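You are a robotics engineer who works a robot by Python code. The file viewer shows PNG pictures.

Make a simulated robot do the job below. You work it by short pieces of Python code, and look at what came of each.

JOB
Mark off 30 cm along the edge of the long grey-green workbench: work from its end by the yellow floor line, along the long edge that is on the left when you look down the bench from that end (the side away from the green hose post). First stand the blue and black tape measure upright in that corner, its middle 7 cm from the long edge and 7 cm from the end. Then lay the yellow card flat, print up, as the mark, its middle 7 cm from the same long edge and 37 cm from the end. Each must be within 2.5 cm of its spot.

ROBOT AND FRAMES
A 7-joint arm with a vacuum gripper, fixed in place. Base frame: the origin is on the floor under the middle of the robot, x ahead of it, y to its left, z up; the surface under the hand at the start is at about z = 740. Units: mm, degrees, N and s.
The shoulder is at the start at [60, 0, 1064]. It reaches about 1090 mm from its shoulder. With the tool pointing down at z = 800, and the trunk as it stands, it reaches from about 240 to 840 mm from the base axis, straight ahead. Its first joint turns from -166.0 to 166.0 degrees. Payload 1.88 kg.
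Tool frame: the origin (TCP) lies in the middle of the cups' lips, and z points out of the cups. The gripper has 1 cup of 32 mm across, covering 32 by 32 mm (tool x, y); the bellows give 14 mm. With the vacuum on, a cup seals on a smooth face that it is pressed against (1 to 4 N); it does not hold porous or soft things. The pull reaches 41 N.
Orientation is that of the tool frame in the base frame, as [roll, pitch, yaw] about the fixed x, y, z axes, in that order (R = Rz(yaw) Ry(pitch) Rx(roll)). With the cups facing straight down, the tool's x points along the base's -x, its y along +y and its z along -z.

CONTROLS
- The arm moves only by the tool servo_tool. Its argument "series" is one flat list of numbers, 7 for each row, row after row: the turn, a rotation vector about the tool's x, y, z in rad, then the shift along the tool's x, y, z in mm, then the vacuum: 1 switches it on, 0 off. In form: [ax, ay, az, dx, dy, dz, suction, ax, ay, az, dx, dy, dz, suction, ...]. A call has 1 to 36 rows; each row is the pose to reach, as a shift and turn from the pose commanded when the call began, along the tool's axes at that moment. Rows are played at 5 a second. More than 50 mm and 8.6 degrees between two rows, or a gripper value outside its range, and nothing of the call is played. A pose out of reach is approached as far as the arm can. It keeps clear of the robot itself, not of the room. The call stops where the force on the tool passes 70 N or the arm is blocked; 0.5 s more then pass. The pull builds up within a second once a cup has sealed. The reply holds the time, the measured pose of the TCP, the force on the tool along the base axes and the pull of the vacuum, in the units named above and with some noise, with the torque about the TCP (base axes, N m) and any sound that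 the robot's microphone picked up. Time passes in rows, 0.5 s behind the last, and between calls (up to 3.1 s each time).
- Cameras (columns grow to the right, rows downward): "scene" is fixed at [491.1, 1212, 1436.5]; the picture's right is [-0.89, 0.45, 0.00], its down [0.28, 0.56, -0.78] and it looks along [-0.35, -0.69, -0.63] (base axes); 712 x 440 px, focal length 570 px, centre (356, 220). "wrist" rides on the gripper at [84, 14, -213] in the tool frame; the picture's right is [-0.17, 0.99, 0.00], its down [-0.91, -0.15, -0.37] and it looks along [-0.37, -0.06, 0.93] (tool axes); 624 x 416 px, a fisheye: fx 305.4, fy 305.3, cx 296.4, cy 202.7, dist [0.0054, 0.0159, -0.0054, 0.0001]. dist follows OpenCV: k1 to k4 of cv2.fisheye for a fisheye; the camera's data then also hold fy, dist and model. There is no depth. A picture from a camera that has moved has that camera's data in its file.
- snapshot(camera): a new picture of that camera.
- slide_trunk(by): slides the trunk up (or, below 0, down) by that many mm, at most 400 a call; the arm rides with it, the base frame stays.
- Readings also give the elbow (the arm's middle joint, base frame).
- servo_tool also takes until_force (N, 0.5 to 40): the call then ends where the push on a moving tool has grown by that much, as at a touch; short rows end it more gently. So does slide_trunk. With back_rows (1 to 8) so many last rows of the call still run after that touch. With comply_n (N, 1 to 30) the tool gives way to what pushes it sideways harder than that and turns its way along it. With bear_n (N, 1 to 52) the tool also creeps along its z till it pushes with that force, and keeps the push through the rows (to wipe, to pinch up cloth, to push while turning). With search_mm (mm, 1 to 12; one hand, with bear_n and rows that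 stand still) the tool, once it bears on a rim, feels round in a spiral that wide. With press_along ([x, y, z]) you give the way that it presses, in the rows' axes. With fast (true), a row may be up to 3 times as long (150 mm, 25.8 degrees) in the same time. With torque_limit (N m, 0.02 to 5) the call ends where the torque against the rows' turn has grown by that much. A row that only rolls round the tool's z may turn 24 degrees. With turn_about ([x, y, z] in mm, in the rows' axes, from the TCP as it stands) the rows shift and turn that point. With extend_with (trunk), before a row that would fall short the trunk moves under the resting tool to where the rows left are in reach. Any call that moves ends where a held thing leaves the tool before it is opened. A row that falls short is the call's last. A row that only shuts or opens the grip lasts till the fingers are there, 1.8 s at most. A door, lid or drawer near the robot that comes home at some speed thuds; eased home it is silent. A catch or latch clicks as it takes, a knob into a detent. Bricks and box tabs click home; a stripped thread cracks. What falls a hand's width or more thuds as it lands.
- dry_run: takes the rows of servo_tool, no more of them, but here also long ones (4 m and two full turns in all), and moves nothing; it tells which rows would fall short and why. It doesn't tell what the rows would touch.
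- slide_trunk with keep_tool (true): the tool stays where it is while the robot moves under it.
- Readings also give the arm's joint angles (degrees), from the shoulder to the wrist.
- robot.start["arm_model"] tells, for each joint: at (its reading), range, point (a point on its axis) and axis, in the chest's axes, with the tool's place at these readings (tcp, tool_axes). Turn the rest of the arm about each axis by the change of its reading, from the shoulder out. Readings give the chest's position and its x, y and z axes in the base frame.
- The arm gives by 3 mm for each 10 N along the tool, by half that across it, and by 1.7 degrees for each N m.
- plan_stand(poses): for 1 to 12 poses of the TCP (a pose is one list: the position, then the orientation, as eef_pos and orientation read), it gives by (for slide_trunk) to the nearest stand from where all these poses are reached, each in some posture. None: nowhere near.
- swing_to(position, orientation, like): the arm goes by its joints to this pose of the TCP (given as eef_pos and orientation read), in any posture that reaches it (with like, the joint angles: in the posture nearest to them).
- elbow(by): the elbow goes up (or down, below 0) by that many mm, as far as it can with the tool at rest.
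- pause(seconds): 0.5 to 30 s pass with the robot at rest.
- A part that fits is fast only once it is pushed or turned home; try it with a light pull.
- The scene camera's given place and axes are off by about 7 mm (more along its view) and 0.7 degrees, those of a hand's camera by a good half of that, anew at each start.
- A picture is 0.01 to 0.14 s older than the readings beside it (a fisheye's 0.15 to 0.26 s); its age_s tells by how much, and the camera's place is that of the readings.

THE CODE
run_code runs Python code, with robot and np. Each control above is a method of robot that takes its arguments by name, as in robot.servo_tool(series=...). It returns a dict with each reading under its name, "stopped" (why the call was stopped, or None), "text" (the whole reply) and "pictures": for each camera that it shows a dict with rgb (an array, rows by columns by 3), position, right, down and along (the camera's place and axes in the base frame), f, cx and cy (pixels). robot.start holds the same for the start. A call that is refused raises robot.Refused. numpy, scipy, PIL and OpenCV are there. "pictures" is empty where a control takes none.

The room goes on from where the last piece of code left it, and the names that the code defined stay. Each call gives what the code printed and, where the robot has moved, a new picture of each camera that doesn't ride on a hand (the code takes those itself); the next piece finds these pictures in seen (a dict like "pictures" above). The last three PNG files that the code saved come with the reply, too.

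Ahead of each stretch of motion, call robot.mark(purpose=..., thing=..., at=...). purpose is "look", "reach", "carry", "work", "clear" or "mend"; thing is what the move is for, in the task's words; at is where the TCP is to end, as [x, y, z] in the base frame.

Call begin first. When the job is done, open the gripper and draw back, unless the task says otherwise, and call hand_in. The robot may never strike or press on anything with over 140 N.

Request:
begin()

```text
The code runs in /workdir/runs/start0.
time_s: 0.0
eef_pos: [132.9, 460.5, 993.0]
orientation: [-179.9, 0.0, -179.9]
wrist_force: [-0.3, 0.1, -0.3]
moment: [0.03, 0.02, 0.01]
pull: 0.0
joint angles: [-80.9, 1.0, 17.8, 97.8, -20.9, 74.7, 60.0]
elbow: [78.6, 103.5, 1436.0]
trunk travel left (down, up): [-507.0, 83.0]
chest position: [-0.5, 1.1, 1063.9]
chest axes: [[1.0, 0.0, 0.0003], [0.0, 1.0, -0.0011], [-0.0003, 0.0011, 1.0]]
at 0 s; pictures: scene
```

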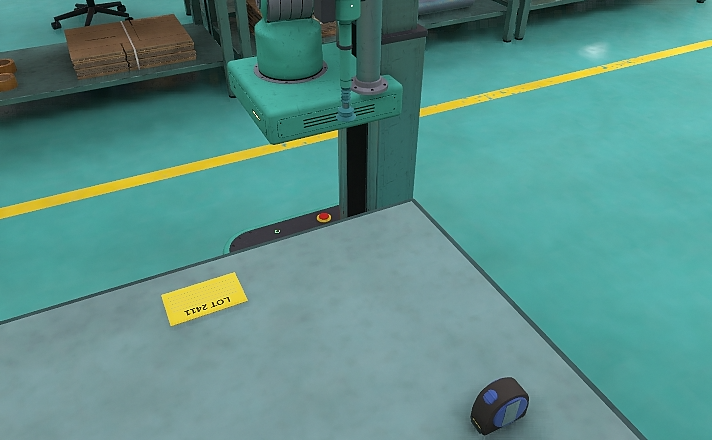

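```python
from PIL import Image
import numpy as np
print(robot.start.keys())
print(robot.start['arm_model'])
s=robot.snapshot(camera='scene'); w=robot.snapshot(camera='wrist')
print(w['text'])
for k,r in (('scene',s),('wrist',w)):
    p=r['pictures'][k]
    print({a:b for a,b in p.items() if a!='rgb'})
    im=Image.fromarray(p['rgb']); im.resize((im.width*2,im.height*2),Image.LANCZOS).save(k+'0.png')
S0=s['pictures']['scene'];W0=w['pictures']['wrist']
```

```text
dict_keys(['stopped', 'text', 'time_s', 'eef_pos', 'orientation', 'wrist_force', 'moment', 'pull', 'joint angles', 'elbow', 'trunk travel left (down, up)', 'chest position', 'chest axes', 'pictures', 'arm_model'])
{'at': [-80.92, 1.03, 17.81, 97.82, -20.87, 74.65, 60.05], 'range': [[-164.0, 164.0], [-84.0, 118.0], [-26.0, 95.0], [2.0, 147.0], [-164.0, 164.0], [-164.0, 164.0], [-172.0, 172.0]], 'point': [[60.3, -1.0, -172.5], [60.3, -1.1, 0.6], [60.9, 2.2, 198.8], [77.0, 102.1, 373.8], [97.1, 227.7, 354.3], [133.7, 457.3, 237.9], [133.7, 457.4, 167.9]], 'axis': [[-0.0003, 0.0011, -1.0], [-0.9875, 0.1578, 0.0005], [-0.9875, 0.1578, 0.0005], [-0.9875, 0.1578, 0.0005], [0.1409, 0.883, -0.4477], [-0.7504, 0.433, -0.4994], [-0.0004, 0.0011, -1.0]], 'slides': [False, False, False, False, False, False, False], 'tcp': [133.6, 457.7, -68.1], 'tool_axes': [[-1.0, 0.0002, 0.0004], [0.0002, 1.0, 0.0011], [-0.0004, 0.0011, -1.0]]}
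taken
{'position': array([ 491.1, 1212. , 1436.5]), 'right': array([-0.8942,  0.4477,  0.    ]), 'down': array([ 0.2818,  0.5629, -0.777 ]), 'along': array([-0.3479, -0.6948, -0.6295]), 'f': 570.1, 'cx': 356.0, 'cy': 220.0, 'age_s': 0.121}
{'position': array([  48.4,  475.5, 1206.2]), 'right': array([ 1.649e-01,  9.864e-01, -7.000e-04]), 'down': array([ 0.9145, -0.1526,  0.3747]), 'along': array([ 0.3695, -0.0624, -0.9272]), 'f': 305.4, 'cx': 296.4, 'cy': 202.7, 'fy': 305.3, 'dist': array([ 0.0054,  0.0159, -0.0054,  0.0001]), 'model': 'fisheye', 'age_s': 0.195}
at 0 s; pictures: scene0.png, wrist0.png
```

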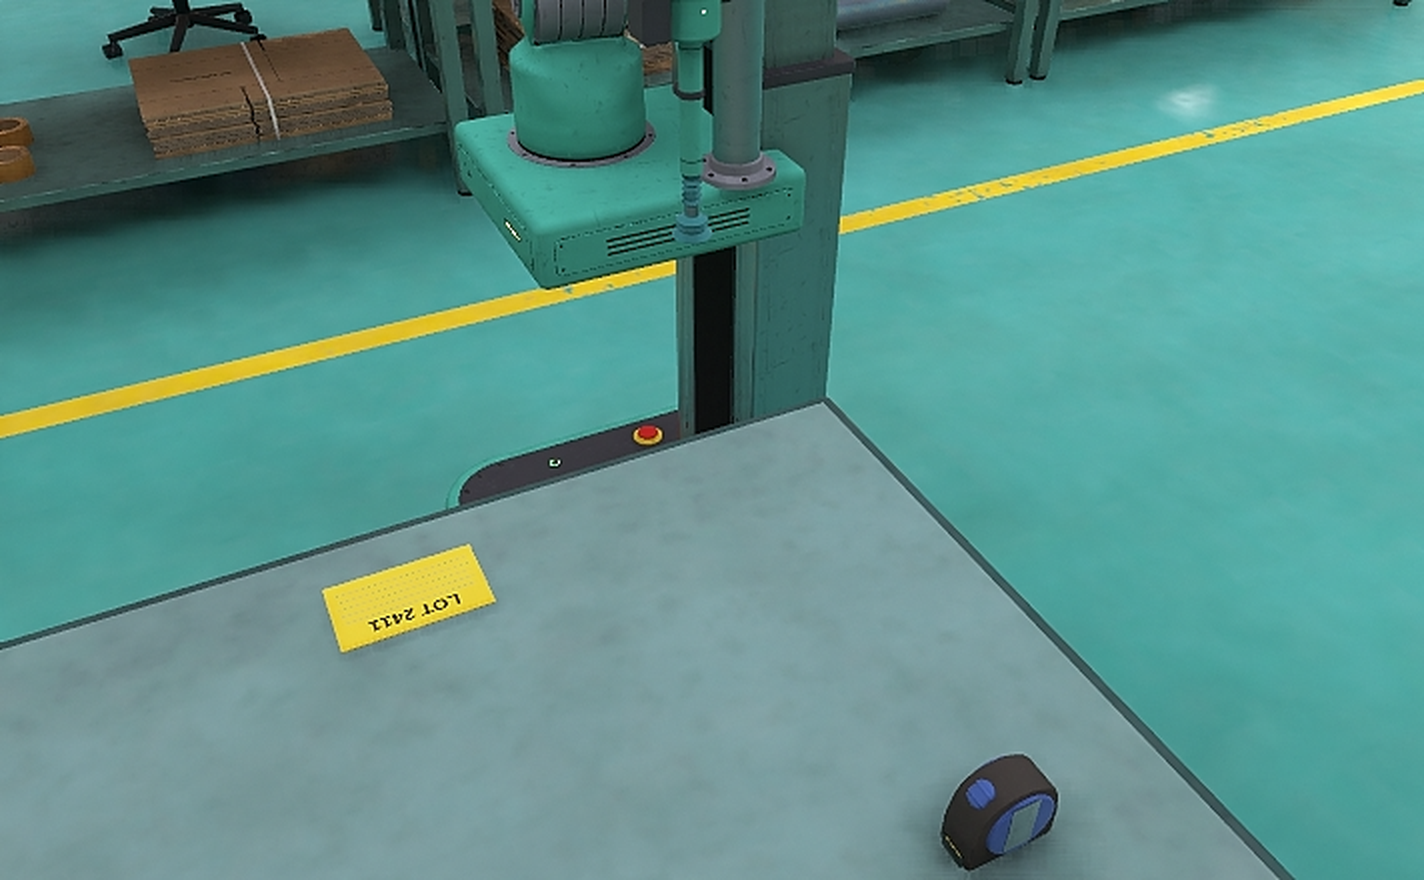

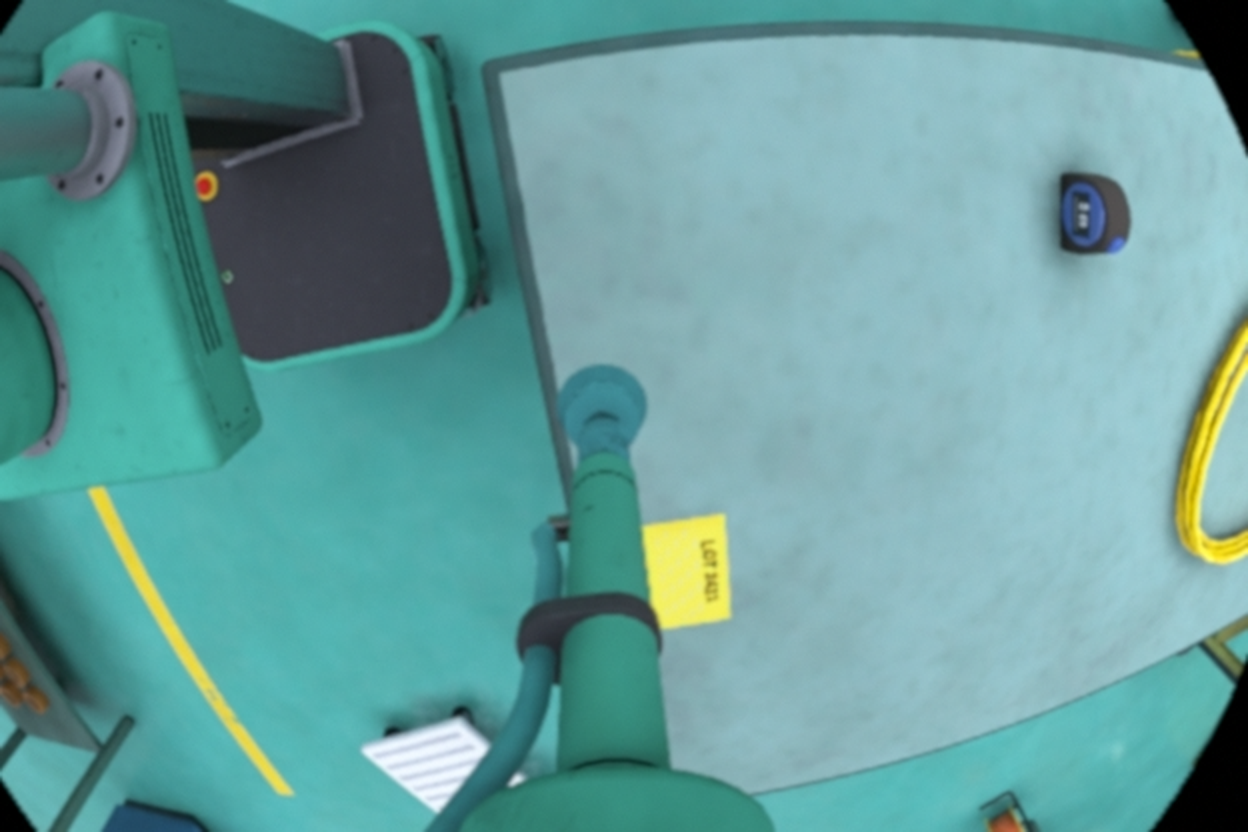

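```python
import cv2
def ray(p,u,v):
    if p.get('model')=='fisheye':
        K=np.array([[p['f'],0,p['cx']],[0,p['fy'],p['cy']],[0,0,1.]])
        x=(u-p['cx'])/p['f'];y=(v-p['cy'])/p['fy'];td=np.hypot(x,y);t=td
        k=p['dist']
        for i in range(20):
            t=td/(1+k[0]*t**2+k[1]*t**4+k[2]*t**6+k[3]*t**8)
        d=np.array([x/td*np.sin(t),y/td*np.sin(t),np.cos(t)])
    else:
        d=np.array([(u-p['cx'])/p['f'],(v-p['cy'])/p['f'],1.]);d/=np.linalg.norm(d)
    return d[0]*np.array(p['right'])+d[1]*np.array(p['down'])+d[2]*np.array(p['along'])
def hit(p,u,v,z=740):
    r=ray(p,u,v);o=np.array(p['position']);return o+r*(z-o[2])/r[2]
def proj(p,P):
    P=np.asarray(P,float);d=P-np.array(p['position'])
    x=d@np.array(p['right']);y=d@np.array(p['down']);z=d@np.array(p['along'])
    if p.get('model')=='fisheye':
        r=np.hypot(x,y)+1e-9;t=np.arctan2(r,z);k=p['dist']
        td=t*(1+k[0]*t**2+k[1]*t**4+k[2]*t**6+k[3]*t**8)
        return np.stack([p['cx']+p['f']*td*x/r,p['cy']+p['fy']*td*y/r],-1)
    z=np.where(z>1,z,np.nan)
    return np.stack([p['cx']+p['f']*x/z,p['cy']+p['f']*y/z],-1)
def ortho(p,x0,x1,y0,y1,z,res):
    xs=np.arange(x0,x1,res);ys=np.arange(y1,y0,-res)
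    X,Y=np.meshgrid(xs,ys);uv=proj(p,np.stack([X,Y,np.full_like(X,z,dtype=float)],-1)).astype(np.float32)
    uv=np.nan_to_num(uv,nan=-10)
    return cv2.remap(p['rgb'],uv[...,0],uv[...,1],cv2.INTER_CUBIC)
def tri(obs):
    A=np.zeros((3,3));b=np.zeros(3)
    for p,u,v in obs:
        r=ray(p,u,v);M=np.eye(3)-np.outer(r,r);A+=M;b+=M@np.array(p['position'])
    X=np.linalg.solve(A,b)
    return X,[np.linalg.norm(np.cross(X-np.array(p['position']),ray(p,u,v))) for p,u,v in obs]
def crop(p,u0,v0,u1,v1,k,name):
    Image.fromarray(p['rgb'][v0:v1,u0:u1]).resize(((u1-u0)*k,(v1-v0)*k),Image.BICUBIC).save(name)
np.set_printoptions(precision=1,suppress=True)
for uv in [(413,199),(0,322),(647,439),(161,294),(235,272),(248,300),(171,326),(500,410)]:
    print(uv,hit(S0,*uv))
for uv in [(242,31),(285,255),(430,10),(600,30),(380,396),(620,308),(362,257),(365,309),(535,105)]:
    print(uv,hit(W0,*uv))
print(hit(S0,0,212,0),hit(S0,711,44,0),hit(W0,48,245,0),hit(W0,142,396,0),hit(W0,593,26,0))
Image.fromarray(ortho(W0,-600,1400,0,2200,740,2)).save('o1.png')
Image.fromarray(ortho(S0,-300,800,200,1200,740,1)).save('o2.png')
crop(S0,455,365,545,440,12,'c.png')
```

```text
(413, 199) [-27.8 434.5 740. ]
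(0, 322) [727.6 420.2 740. ]
(647, 439) [ -31.3 1024.3  740. ]
(161, 294) [485.9 473.1 740. ]
(235, 272) [359.4 477.6 740. ]
(248, 300) [360.1 551.3 740. ]
(171, 326) [486.3 550.2 740. ]
(500, 410) [114.9 903.  740. ]
(242, 31) [-49.5 409.9 740. ]
(285, 255) [330.4 407.4 740. ]
(430, 10) [-50.2 702.1 740. ]
(600, 30) [ -47.1 1138.3  740. ]
(380, 396) [849.8 579.  740. ]
(620, 308) [ 853.7 1570.1  740. ]
(362, 257) [359.3 544.5 740. ]
(365, 309) [489.3 544.1 740. ]
(535, 105) [114.9 910.3 740. ]
[  970.7 -1069.      0. ] [-3165.2  -962.5     0. ] [  553.6 -1106.2     0. ] [ 1990.4 -1118.9     0. ] [-212.7 2120.9    0. ]
at 0 s; pictures: o1.png, o2.png, c.png
```

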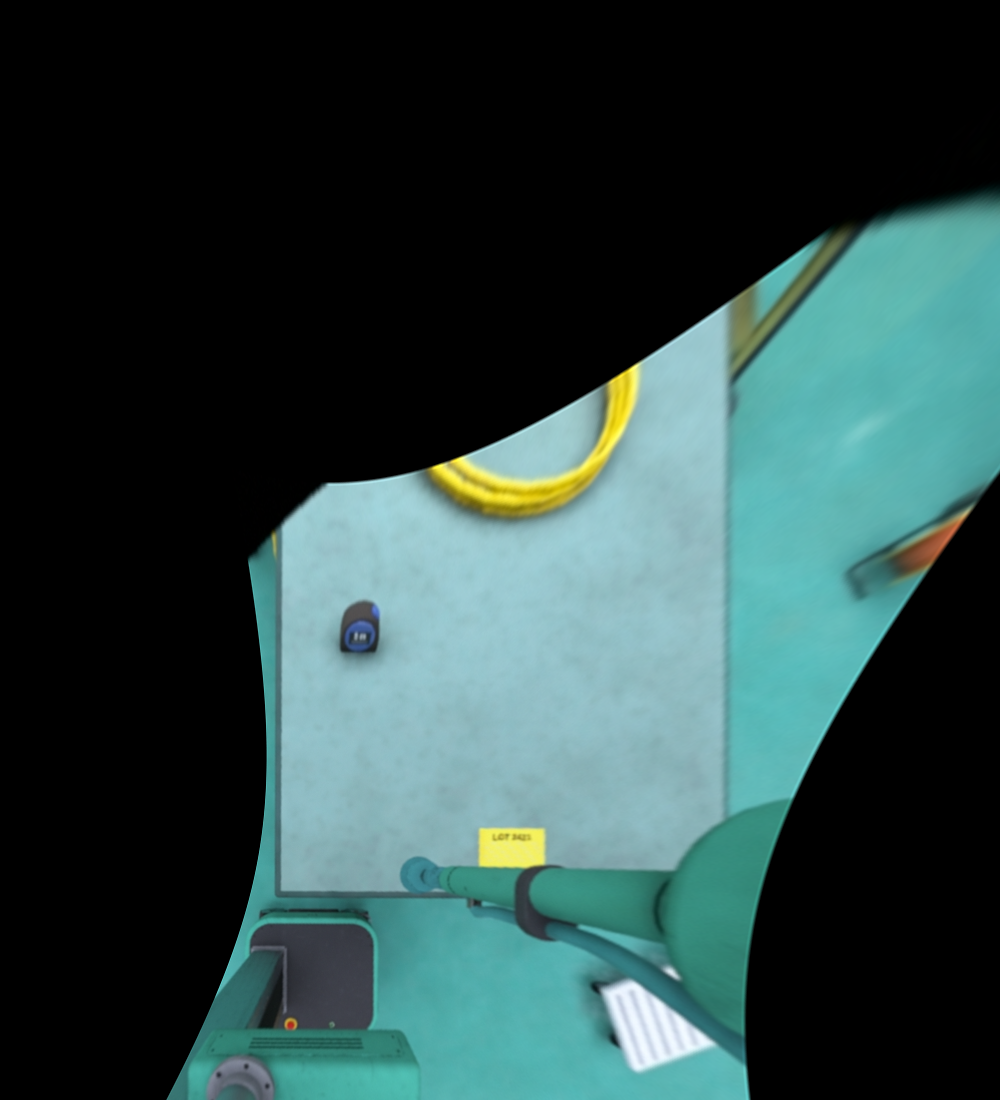

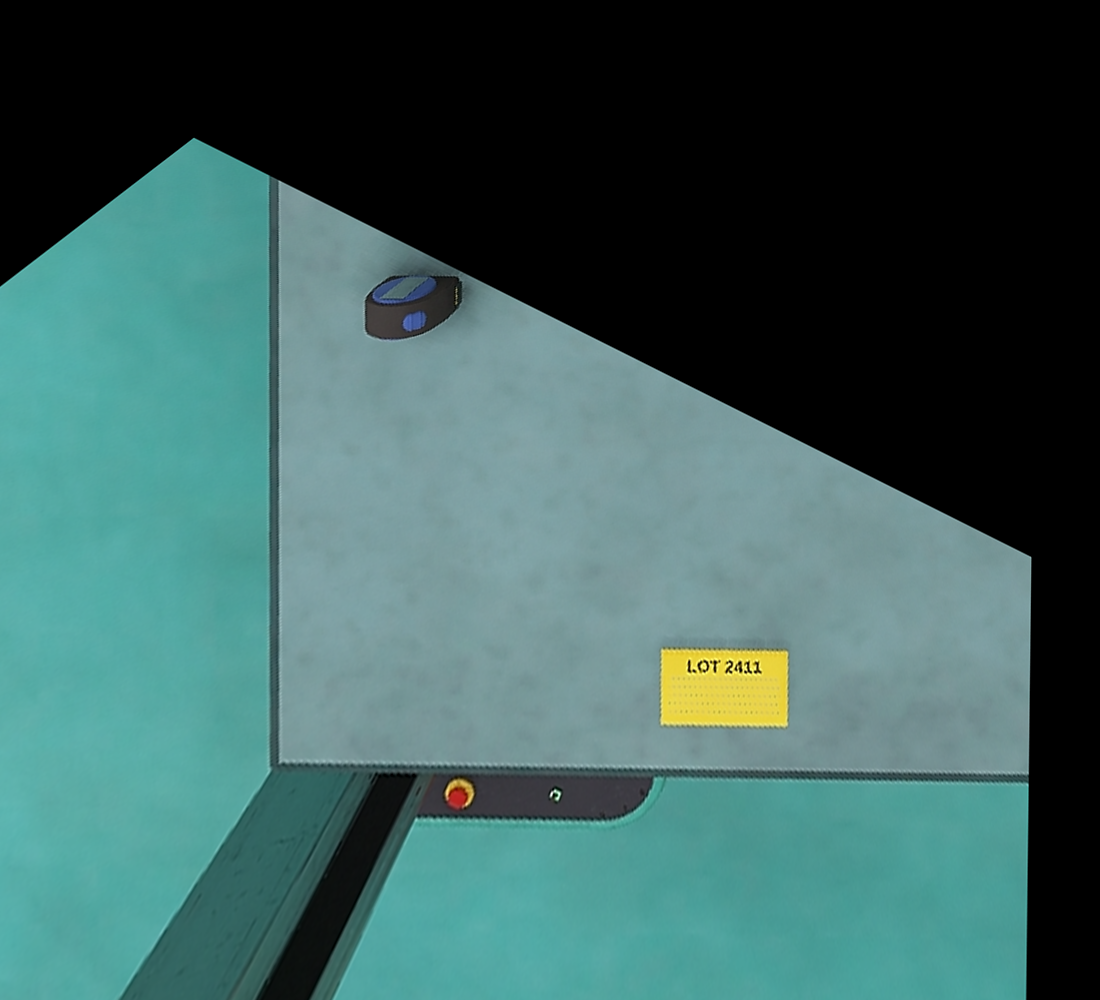

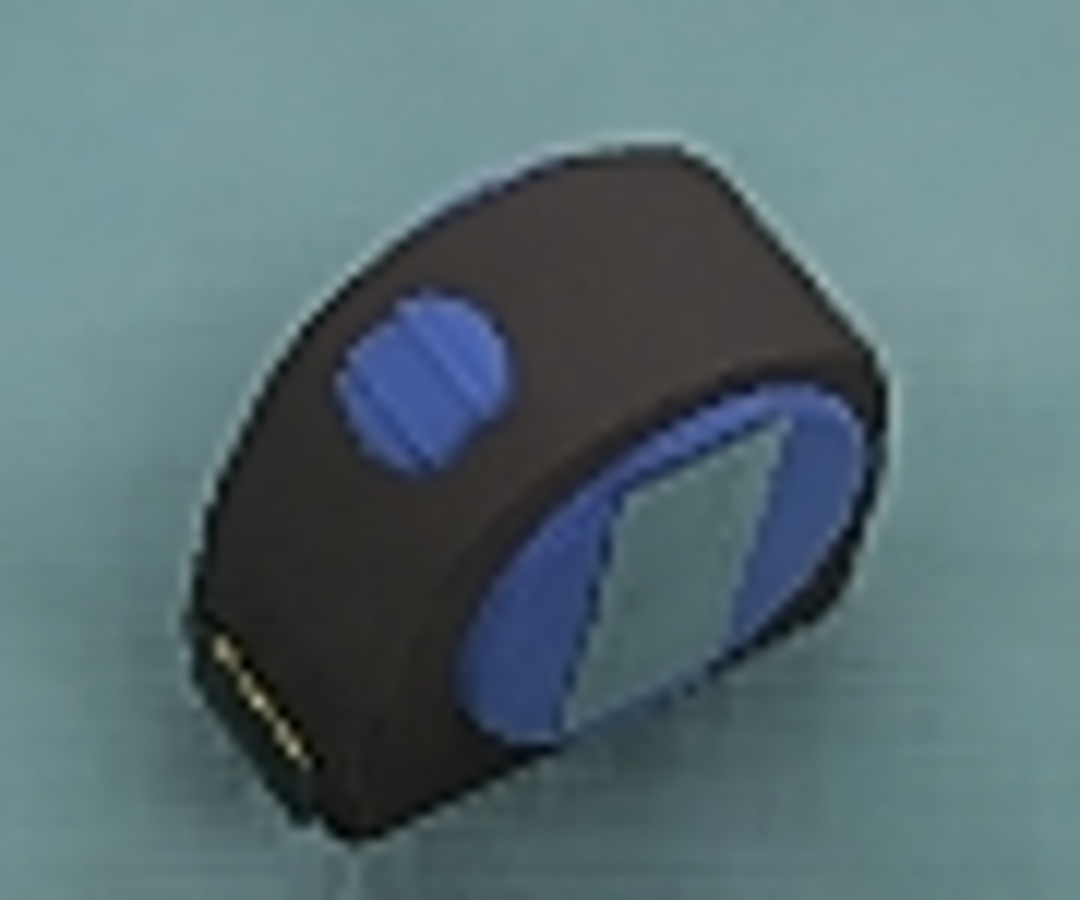

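```python
def snap(cam,n=6):
    ps=[robot.snapshot(camera=cam)['pictures'][cam] for i in range(n)]
    p=dict(ps[-1]);p['rgb']=np.mean([q['rgb'].astype(float) for q in ps],0).round().astype(np.uint8)
    for k in ('position','right','down','along'): p[k]=np.mean([q[k] for q in ps],0)
    return p
S0=snap('scene');W0=snap('wrist')
print(W0['position'])
def view(p,target,half,n=800,up=(0,0,1)):
    o=np.array(p['position']);t=np.array(target,float);a=t-o;a/=np.linalg.norm(a)
    r=np.cross(a,up);r/=np.linalg.norm(r);d=np.cross(a,r)
    s=np.linspace(-half,half,n);U,V=np.meshgrid(s,s)
    uv=proj(p,t+U[...,None]*r+V[...,None]*d).astype(np.float32)
    return cv2.remap(p['rgb'],uv[...,0],uv[...,1],cv2.INTER_CUBIC)
Image.fromarray(view(W0,[118,912,775],70)).save('a.png')
crop(S0,300,0,400,135,8,'b.png')
crop(W0,540,0,624,70,10,'c.png')
print(proj(S0,robot.start['eef_pos']),proj(W0,robot.start['eef_pos']))
print(tri([(S0,490,396.5),(W0,558,122)]))
```

```text
[  48.4  475.5 1206.2]
[346.1 109.6] [295.5 202.3]
(array([141.3, 909.9, 800.1]), [np.float64(5.34370943602084), np.float64(5.343233563530535)])
at 0 s; pictures: a.png, b.png, c.png
```

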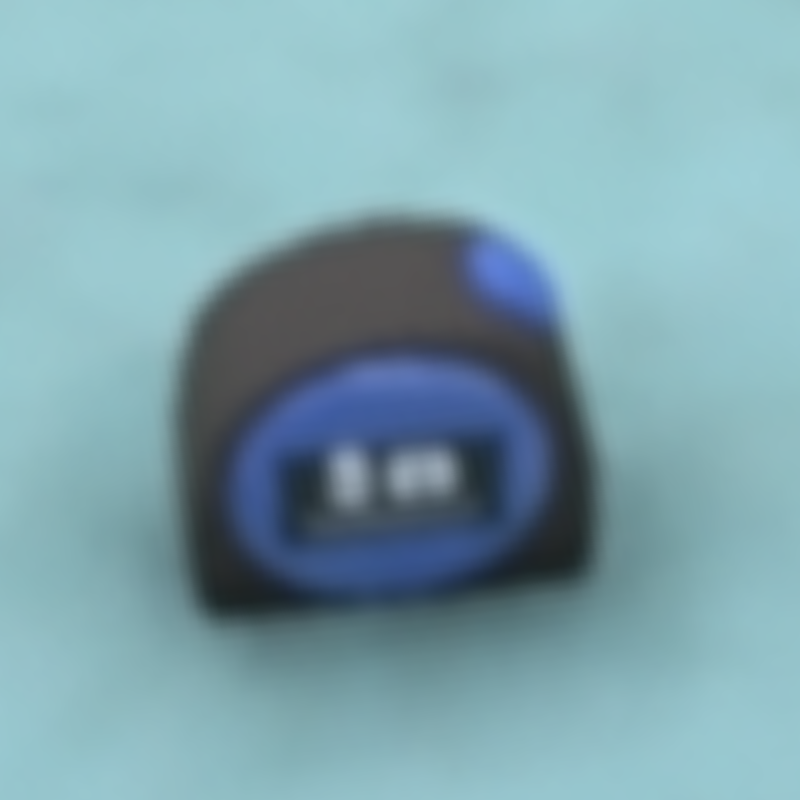

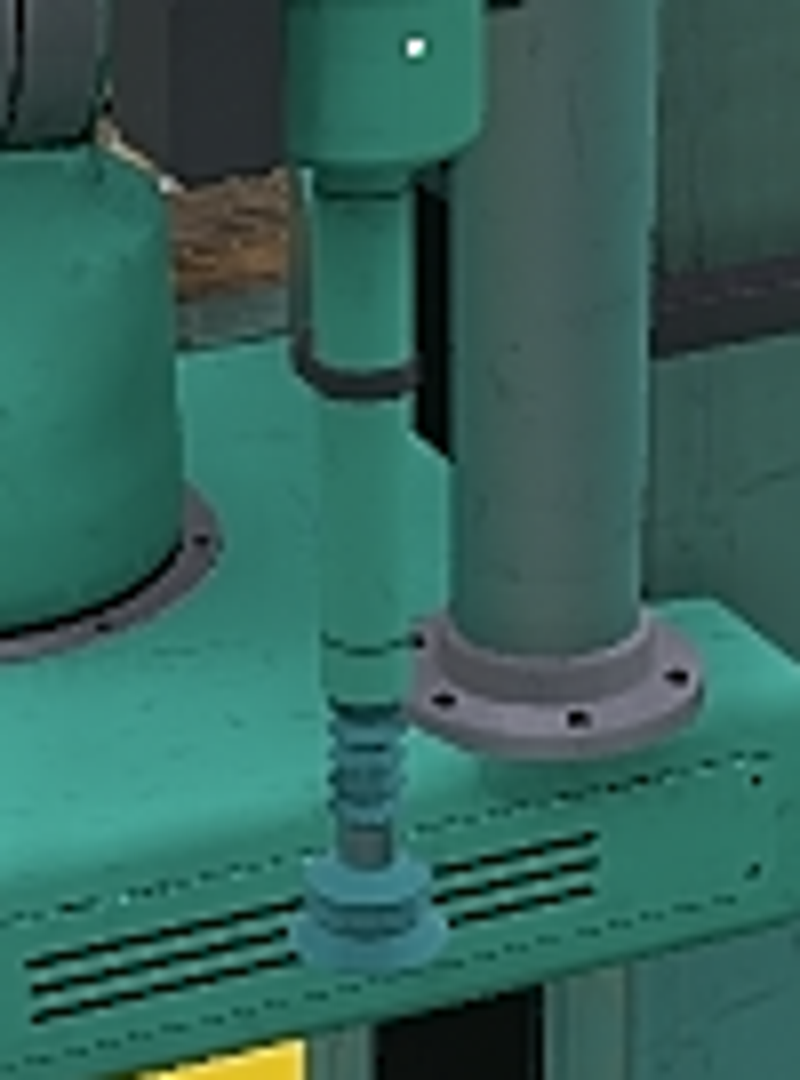

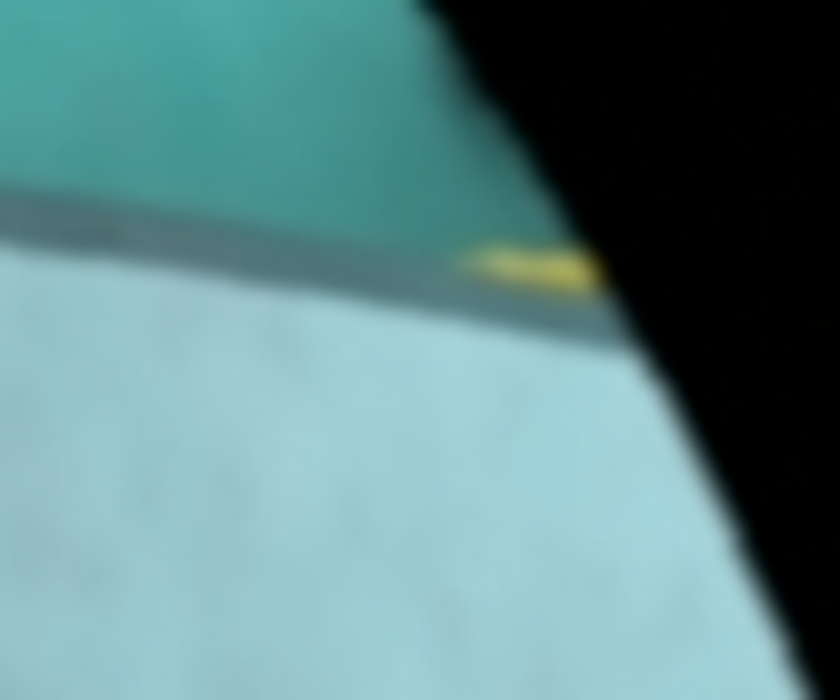

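```python
from scipy.spatial.transform import Rotation as Ro
def R_of(o): return Ro.from_euler('xyz',o,degrees=True).as_matrix()
def o_of(R): return Ro.from_matrix(R).as_euler('xyz',degrees=True).tolist()
def toolR(az,dip,roll=0):
    # tool z heads to azimuth az, dipping by dip; roll 0: tool x (camera side) up
    a,d=np.radians(az),np.radians(dip)
    z=np.array([np.cos(a)*np.cos(d),np.sin(a)*np.cos(d),-np.sin(d)])
    x=np.array([np.cos(a)*np.sin(d),np.sin(a)*np.sin(d),np.cos(d)])
    return np.stack([x,np.cross(z,x),z],1)@Ro.from_euler('z',roll,degrees=True).as_matrix()
print(o_of(toolR(90,90,-90)))
def ps(poses):
    try:
        r=robot.plan_stand(poses=[list(map(float,p))+o_of(R) for p,R in poses]);return r['text']
    except robot.Refused as e: return 'REF '+str(e)
for dip in (90,80,70,65,60): print('top',dip,ps([([115,912,810],toolR(90,dip,-90))]))
for dip in (0,5,10,15): print('side',dip,ps([([115,893,780],toolR(90,dip,-45))]))
for az in (90,70,60,45,30,0,180,135):
    for dip in (0,10):
        R=toolR(az,dip,-45);print('place',az,dip,ps([(np.array([25,482,780])-18*R[:,2],R)]))
```

```text
[180.0, 0.0, 180.0]
top 90 by: None
top 80 by: None
top 70 by: None
top 65 by: None
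top 60 by: None
side 0 by: -100.0
side 5 by: -100.0
side 10 by: -100.0
side 15 by: 0.0
place 90 0 by: -500.0
place 90 10 by: -400.0
place 70 0 by: None
place 70 10 by: None
place 60 0 by: None
place 60 10 by: None
place 45 0 by: None
place 45 10 by: None
place 30 0 by: None
place 30 10 by: None
place 0 0 by: None
place 0 10 by: None
place 180 0 by: 0.0
place 180 10 by: 0.0
place 135 0 by: 0.0
place 135 10 by: 0.0
at 0 s; pictures: scene
```

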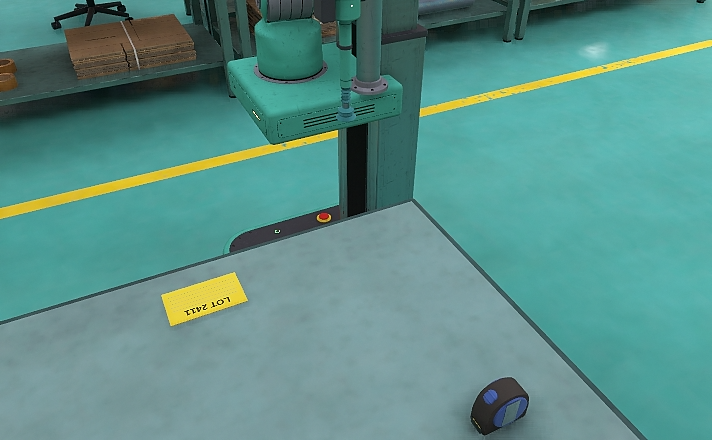

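```python
AM=robot.start['arm_model']
def fk(q,chest=(-0.5,1.1,1063.9),allp=False):
    R=np.eye(3);t=np.zeros(3);pts=[]
    for i in range(7):
        a=np.array(AM['axis'][i]);a/=np.linalg.norm(a);p=np.array(AM['point'][i])
        pts.append(R@p+t+chest)
        Ri=Ro.from_rotvec(a*np.radians(q[i]-AM['at'][i])).as_matrix()
        t=t+R@(p-Ri@p);R=R@Ri
    P=R@np.array(AM['tcp'])+t+chest;RR=R@np.array(AM['tool_axes']).T
    return (P,RR,np.array(pts)) if allp else (P,RR)
for az in (95,100,105,110,115,120,125,130,135,150):
    print(az,[ps([(np.array([25,482,z])-18*toolR(az,5,-45)[:,2],toolR(az,5,-45))]) for z in (778,820)],ps([(np.array([25,482,790])-60*toolR(az,5,-45)[:,2],toolR(az,5,-45))]))
cur_p=np.array(robot.start['eef_pos']);cur_R=R_of(robot.start['orientation'])
def rows(poses,suc,p0=None,R0=None):
    p0=cur_p if p0 is None else p0;R0=cur_R if R0 is None else R0
    out=[]
    for i,(p,R) in enumerate(poses):
        s=suc[i] if hasattr(suc,'__len__') else suc
        out+=list(Ro.from_matrix(R0.T@R).as_rotvec())+list(R0.T@(np.array(p)-p0))+[s]
    return [float(x) for x in out]
for roll in (-90,-45,0):
    r=robot.dry_run(series=rows([([115,820,830],toolR(90,8,roll)),([115,893,778],toolR(90,5,roll))],0));print(roll,r['text'])
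```

```text
95 ['by: -500.0', 'by: -400.0'] by: -500.0
100 ['by: -500.0', 'by: -400.0'] by: -500.0
105 ['by: -500.0', 'by: -400.0'] by: -500.0
110 ['by: -400.0', 'by: -400.0'] by: -500.0
115 ['by: -400.0', 'by: -100.0'] by: -400.0
120 ['by: -200.0', 'by: -100.0'] by: -400.0
125 ['by: -200.0', 'by: -100.0'] by: -100.0
130 ['by: 0.0', 'by: 0.0'] by: 0.0
135 ['by: 0.0', 'by: 0.0'] by: 0.0
150 ['by: 0.0', 'by: 0.0'] by: 0.0
-90 every row is in reach
-45 every row is in reach
0 every row is in reach
at 0 s; pictures: scene
```

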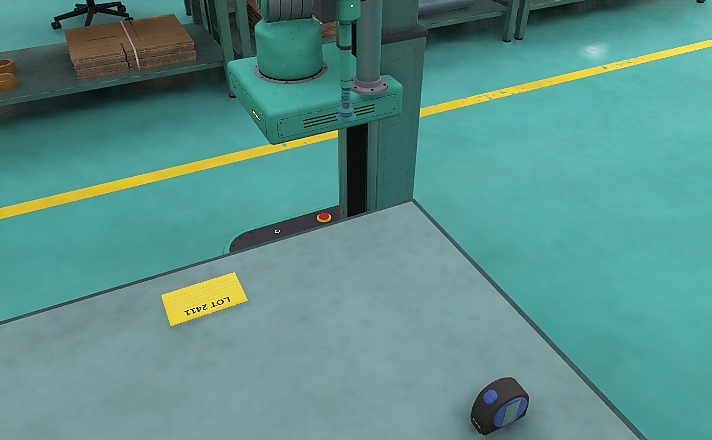

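```python
from scipy.optimize import least_squares
from scipy.spatial.transform import Slerp
lo=np.array(AM['range'])[:,0];hi=np.array(AM['range'])[:,1]
def ik(p,R,q0,chest=(-0.5,1.1,1063.9),w=0.05):
    def f(q):
        P,RR=fk(q,chest);return np.r_[P-p,300*Ro.from_matrix(RR@R.T).as_rotvec(),w*(q-q0)]
    s=least_squares(f,np.clip(q0,lo+1e-3,hi-1e-3),bounds=(lo,hi));return s.x,np.linalg.norm(s.fun[:6])
def lin(p0,R0,p1,R1,n,ease=True):
    s=np.arange(1,n+1)/n
    if ease: s=s*s*(3-2*s)
    sl=Slerp([0,1],Ro.from_matrix([R0,R1]))
    return [(np.array(p0)+(np.array(p1)-np.array(p0))*t,sl(t).as_matrix()) for t in s]
def sim(poses,q,chest=(-0.5,1.1,1063.9),ev=1):
    for i,(p,R) in enumerate(poses):
        q,e=ik(np.array(p),R,q,chest)
        if i%ev==0 or i==len(poses)-1:
            pts=fk(q,chest,True)[2];print(np.array(p),q,round(e,1),'wrist',pts[5],'elb',pts[3])
    return q
q0=np.array(AM['at'])
Rg=toolR(90,5,-90);Rp=toolR(135,5,-90)
q=sim(lin(cur_p,cur_R,[115,830,790],Rg,12,False),q0)
q=sim(lin([115,830,790],Rg,[115,893,778],Rg,2,False),q)
q=sim(lin([115,893,810],Rg,[38,469,778],Rp,8,False),q)
```

```text
[131.4 491.3 976.1] [-81.1   0.2  20.6  98.9 -15.6  62.7  63.3] 0.0 wrist [ 131.4  454.  1279.8] elb [  76.7  106.1 1434.2]
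[129.9 522.1 959.2] [-81.1  -0.8  23.6 100.1 -10.1  50.4  65.8] 0.0 wrist [ 130.   447.6 1256. ] elb [  77.   108.9 1430.3]
[128.4 552.9 942.2] [-81.2  -1.2  27.  100.9  -3.8  37.8  67. ] 0.0 wrist [ 128.5  442.3 1227.6] elb [  77.9  115.7 1424.2]
[126.9 583.7 925.3] [-81.3  -1.2  31.2 100.9   4.9  25.   65.5] 0.0 wrist [ 127.   438.7 1194.8] elb [  79.4  127.  1414.9]
[125.4 614.5 908.4] [-81.5  -3.8  41.6  96.2  20.7  13.9  55.8] 0.1 wrist [ 125.4  437.4 1158. ] elb [  80.6  137.8 1394.8]
[124.  645.2 891.5] [-81.7 -15.6  69.5  77.4  38.1   9.9  41.1] 0.2 wrist [ 123.9  438.8 1117.4] elb [  78.7  128.7 1340.3]
[122.5 676.  874.6] [-82.  -24.1  95.   56.3  57.6   8.1  23.3] 0.3 wrist [ 122.4  443.4 1073.4] elb [  76.6  118.  1273.1]
[121.  706.8 857.7] [-82.2 -16.2  95.   53.6 139.2  12.6 -60.4] 0.7 wrist [ 121.8  451.6 1026.5] elb [  79.8  145.1 1254.9]
[119.5 737.6 840.8] [-82.6  -6.6  95.   48.4 155.3  24.6 -82.2] 0.1 wrist [119.7 463.3 976.3] elb [  82.5  174.8 1227.8]
[118.  768.4 823.8] [-83.1   4.7  95.   39.9 158.   35.8 -90.5] 0.0 wrist [118.1 479.4 924.4] elb [  84.6  203.4 1190. ]
[116.5 799.2 806.9] [-83.5  18.4  92.7  30.3 158.   46.  -95.7] 0.0 wrist [116.5 500.  871. ] elb [  86.2  231.8 1144.9]
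[115. 830. 790.] [-84.   34.1  86.8  21.  157.2  55.  -99.6] 0.0 wrist [115.  525.2 816.7] elb [  87.1  259.5 1093.2]
[115.  861.5 784. ] [-84.3  41.8  79.8  17.8 158.2  52.  -98.5] 0.0 wrist [115.  556.7 810.7] elb [  87.5  278.9 1075.1]
[115. 893. 778.] [-84.6  49.7  72.1  14.8 159.2  48.7 -97.2] 0.0 wrist [115.  588.2 804.7] elb [  87.8  297.7 1055.1]
[105.4 840.  806. ] [-82.   33.9  83.6  23.  146.7  54.7 -92.7] 0.0 wrist [135.3 536.6 832.6] elb [  97.2  265.4 1102.5]
[ 95.8 787.  802. ] [-78.9  25.6  91.3  28.  135.   62.  -90.8] 0.0 wrist [155.2 488.  828.7] elb [ 106.8  240.  1118.5]
[ 86.1 734.  798. ] [-75.4  19.2  95.   35.6 123.7  70.2 -91.6] 0.0 wrist [174.6 442.3 824.7] elb [ 117.6  222.3 1134.8]
[ 76.5 681.  794. ] [-71.5  15.1  95.   45.1 112.3  78.8 -94.9] 0.0 wrist [193.2 399.4 820.7] elb [ 130.9  212.6 1150.9]
[ 66.9 628.  790. ] [-67.2  12.3  95.   52.4 100.8  86.2 -98.7] 0.0 wrist [210.6 359.2 816.7] elb [ 145.   202.6 1161.7]
[ 57.2 575.  786. ] [ -62.6   10.5   95.    58.2   89.    92.3 -102.9] 0.0 wrist [226.6 321.6 812.7] elb [ 159.7  192.2 1168.5]
[ 47.6 522.  782. ] [ -57.7    9.4   95.    62.6   77.2   97.2 -107.2] 0.0 wrist [241.  286.4 808.7] elb [ 174.7  181.2 1172.5]
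[ 38. 469. 778.] [ -52.6    8.9   95.    66.1   65.4  100.8 -111.2] 0.0 wrist [253.6 253.5 804.7] elb [ 189.8  169.6 1174.5]
at 0 s; pictures: none, as the robot has not moved
```

```python
Ra=toolR(90,12,-50);Pa=np.array([116,790,815.])
qa,e=ik(Pa,Ra,np.array([-84,20,70,50,15,-45,60.]));print(qa,e)
for t in np.linspace(0,1,9):
    P,R,pts=fk(q0+(qa-q0)*t,allp=True);print(P,R[:,2],pts[5])
Rg=toolR(90,5,-50);Rp=toolR(135,5,-50)
q=sim(lin(Pa,Ra,[115,893,778],Rg,3,False),qa)
q=sim(lin([115,893,810],Rg,[38,469,778],Rp,8,False),q)
```

```text
[-83.5  20.4  77.6  50.4   5.7 -54.4 149.1] 0.08794466335573443
[133.1 458.8 995.8] [-0.  0. -1.] [ 133.2  458.4 1301.8]
[149.8 533.3 955. ] [ 0.   0.2 -1. ] [ 134.7  485.2 1256.9]
[159.8 603.6 918.6] [ 0.1  0.3 -0.9] [ 135.1  506.5 1207.7]
[163.8 666.6 887.4] [ 0.1  0.5 -0.9] [ 134.3  521.6 1155.2]
[162.5 719.3 861.9] [ 0.1  0.6 -0.8] [ 132.5  530.  1100.3]
[156.7 759.6 842.3] [ 0.1  0.7 -0.7] [ 129.6  531.2 1044.1]
[146.9 785.5 828.4] [ 0.1  0.9 -0.5] [125.8 525.1 987.7]
[133.3 795.8 819.6] [ 0.   0.9 -0.4] [121.2 511.5 932.1]
[116. 790. 815.] [ 0.   1.  -0.2] [115.9 490.7 878.6]
[115.7 824.3 802.7] [-83.9  30.   73.6  43.2   6.4 -55.1 149.2] 0.0 wrist [115.6 522.7 854. ] elb [  89.9  280.8 1151.8]
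[115.3 858.7 790.3] [-84.3  39.9  68.3  36.2   6.9 -55.2 149.2] 0.0 wrist [115.3 555.2 829.3] elb [  90.   301.6 1117.3]
[115. 893. 778.] [-84.6  50.6  61.6  29.5   7.1 -54.5 149. ] 0.0 wrist [115.  588.1 804.6] elb [  89.9  320.5 1079.5]
[105.4 840.  806. ] [-82.   36.7  70.   39.7  -0.7 -61.4 156. ] 0.0 wrist [135.2 536.6 832.6] elb [ 101.2  294.1 1129. ]
[ 95.8 787.  802. ] [-78.9  30.   75.5  46.   -7.2 -69.1 161.2] 0.0 wrist [155.2 488.  828.6] elb [ 113.6  274.4 1145.6]
[ 86.1 734.  798. ] [-75.4  24.7  79.6  51.7 -13.6 -76.4 165.1] 0.0 wrist [174.6 442.3 824.6] elb [ 126.5  256.5 1157.8]
[ 76.5 681.  794. ] [-71.5  20.5  82.8  56.8 -20.  -83.2 167.7] 0.0 wrist [193.1 399.4 820.6] elb [ 140.2  240.2 1166.6]
[ 66.9 628.  790. ] [-67.2  17.4  85.1  61.3 -26.9 -89.2 169.3] 0.0 wrist [210.6 359.2 816.6] elb [ 154.5  225.1 1172.6]
[ 57.2 575.  786. ] [-62.6  15.2  86.7  65.1 -34.5 -94.3 169.9] 0.0 wrist [226.6 321.5 812.6] elb [ 169.5  210.9 1176.4]
[ 47.6 522.  782. ] [-57.6  13.8  88.   68.3 -42.8 -98.4 169.7] 0.0 wrist [241.  286.3 808.6] elb [ 184.7  196.9 1178.3]
[ 38. 469. 778.] [ -52.6   12.8   89.    70.7  -51.8 -101.2  168.8] 0.0 wrist [253.5 253.4 804.6] elb [ 199.6  182.4 1178.6]
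at 0 s; pictures: none, as the robot has not moved
```

```python
Ra=toolR(90,12,-65)
qa,e=ik(Pa,Ra,qa);print(qa,e)
robot.mark(purpose='reach',thing='blue and black tape measure',at=[115,893,778])
r=robot.swing_to(position=Pa.tolist(),orientation=o_of(Ra),like=qa.tolist());print(r['text'])
cur_p=Pa.copy();cur_R=Ra.copy()
r1=r;S1=snap('scene');W1=snap('wrist');W1=snap('wrist')
def show(p,name,k=2):
    im=Image.fromarray(p['rgb']); im.resize((im.width*k,im.height*k),Image.LANCZOS).save(name)
show(S1,'a.png');show(W1,'b.png')
```

```text
[-83.5  20.6  77.3  50.7   5.7 -54.6 134.1] 0.012983143965461044
time_s: 6.0
eef_pos: [117.2, 790.6, 814.8]
orientation: [103.5, -24.5, 174.1]
wrist_force: [-0.1, -0.1, -0.4]
moment: [-0.03, 0.0, 0.01]
pull: 0.1
joint angles: [-83.5, 29.5, 56.1, 69.9, 9.3, -62.7, 135.3]
elbow: [92.3, 297.2, 1211.5]
trunk travel left (down, up): [-507.0, 83.0]
chest position: [-0.5, 1.6, 1063.9]
chest axes: [[1.0, 0.0, 0.0003], [0.0, 1.0, -0.0015], [-0.0003, 0.0015, 1.0]]
at 6 s; pictures: scene, a.png, b.png
```

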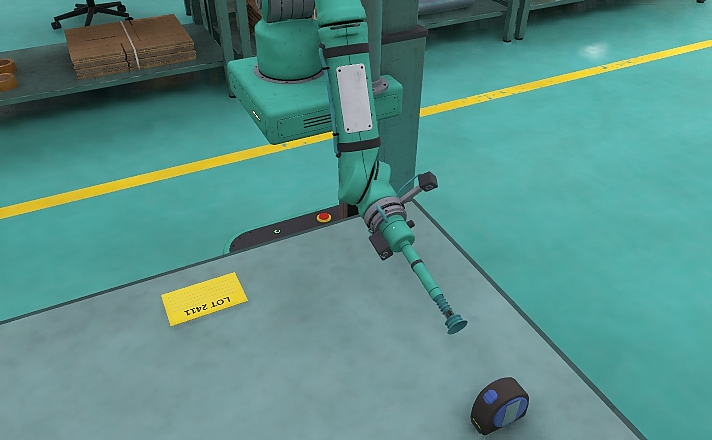

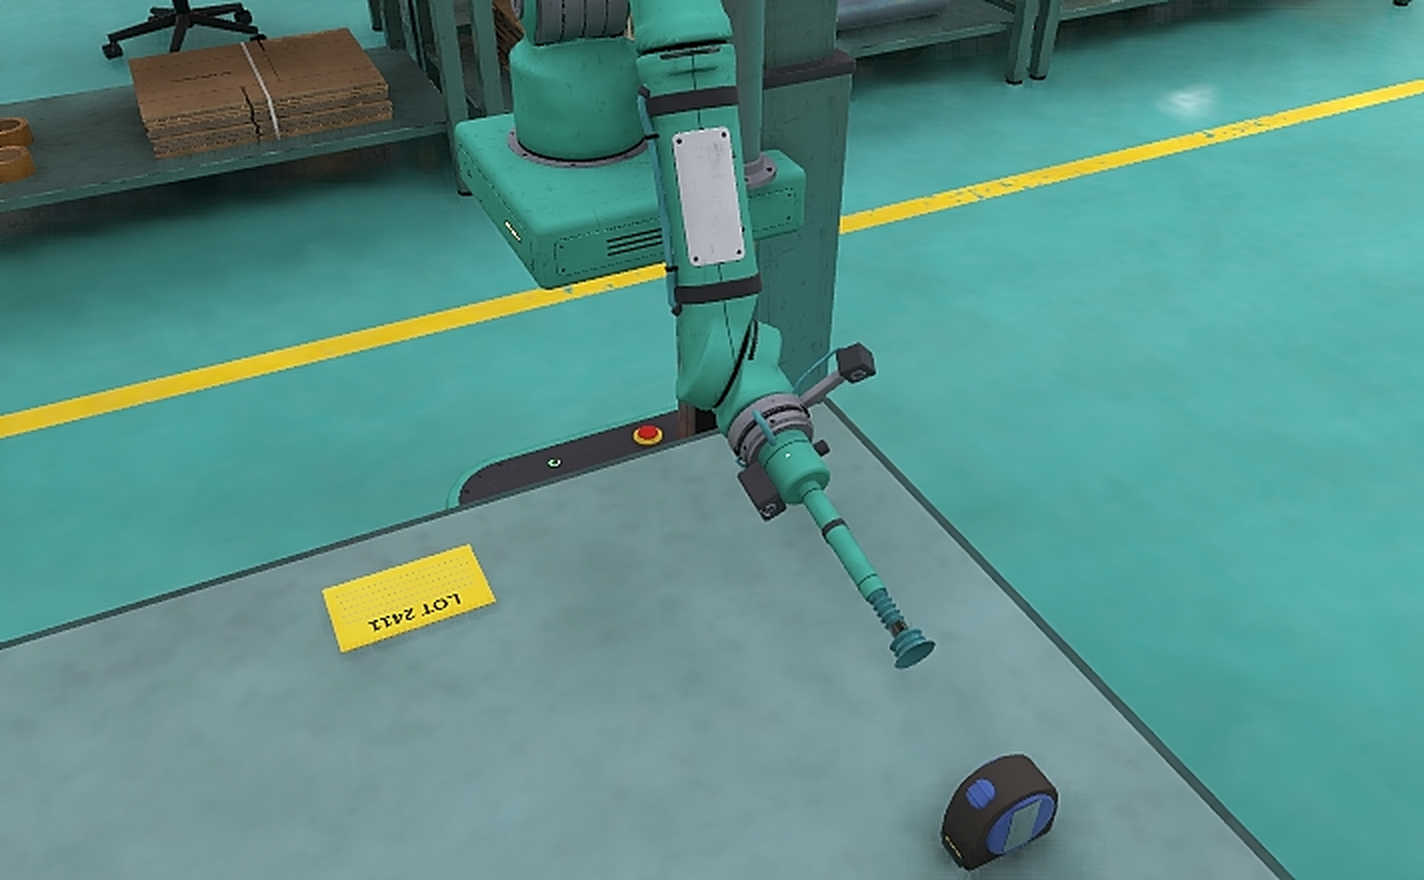

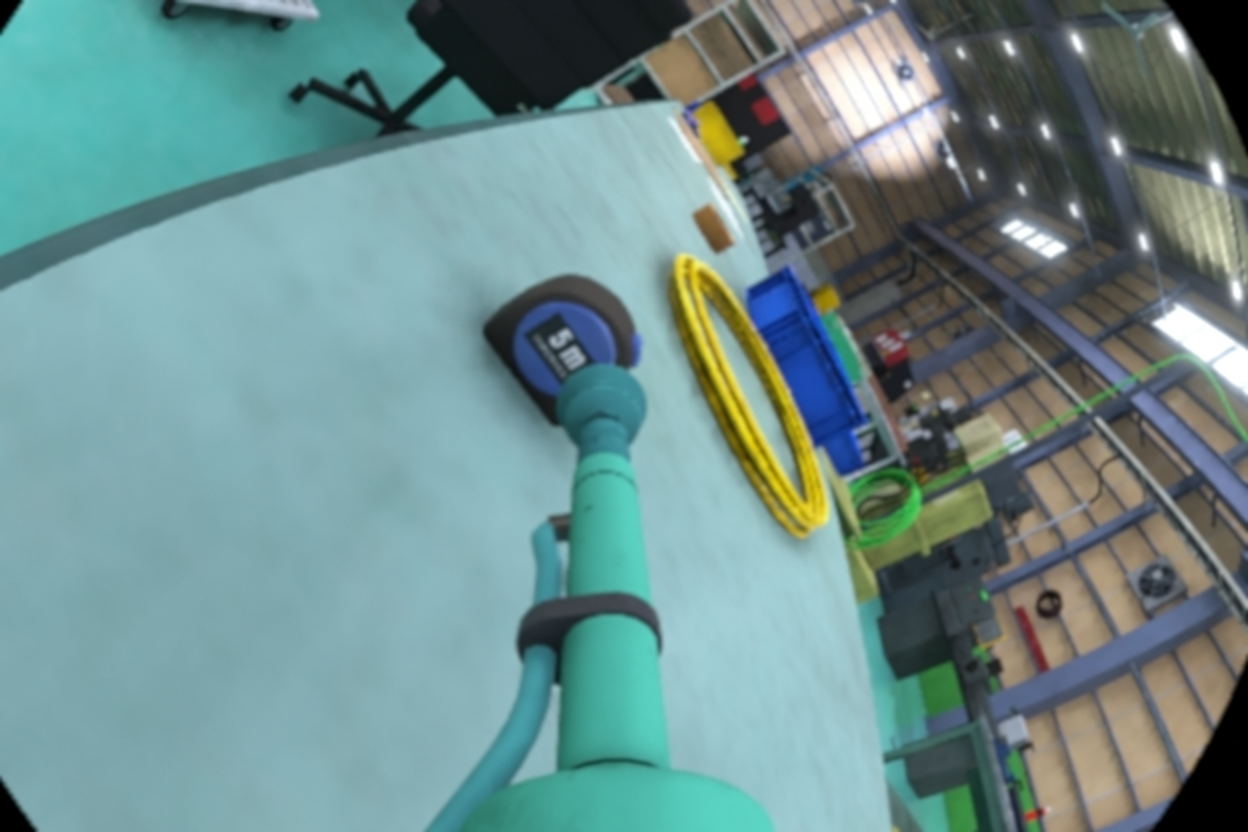

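```python
crop(W1,235,125,335,230,10,'a.png')
crop(S1,325,150,485,345,6,'b.png')
crop(W0,520,78,575,135,16,'c.png')
print({k:v for k,v in W1.items() if k!='rgb'})
print(proj(S1,r1['eef_pos']),proj(W1,r1['eef_pos']))
```

```text
{'position': array([ 45.5, 593.7, 906.4]), 'right': array([0.6, 0.2, 0.8]), 'down': array([ 0.8, -0.5, -0.4]), 'along': array([ 0.3,  0.9, -0.4]), 'f': 305.4, 'cx': 296.4, 'cy': 202.7, 'fy': 305.3, 'dist': array([ 0.,  0., -0.,  0.]), 'model': 'fisheye', 'age_s': 0.181}
[458.  318.4] [298.  202.7]
at 6 s; pictures: a.png, b.png, c.png
```

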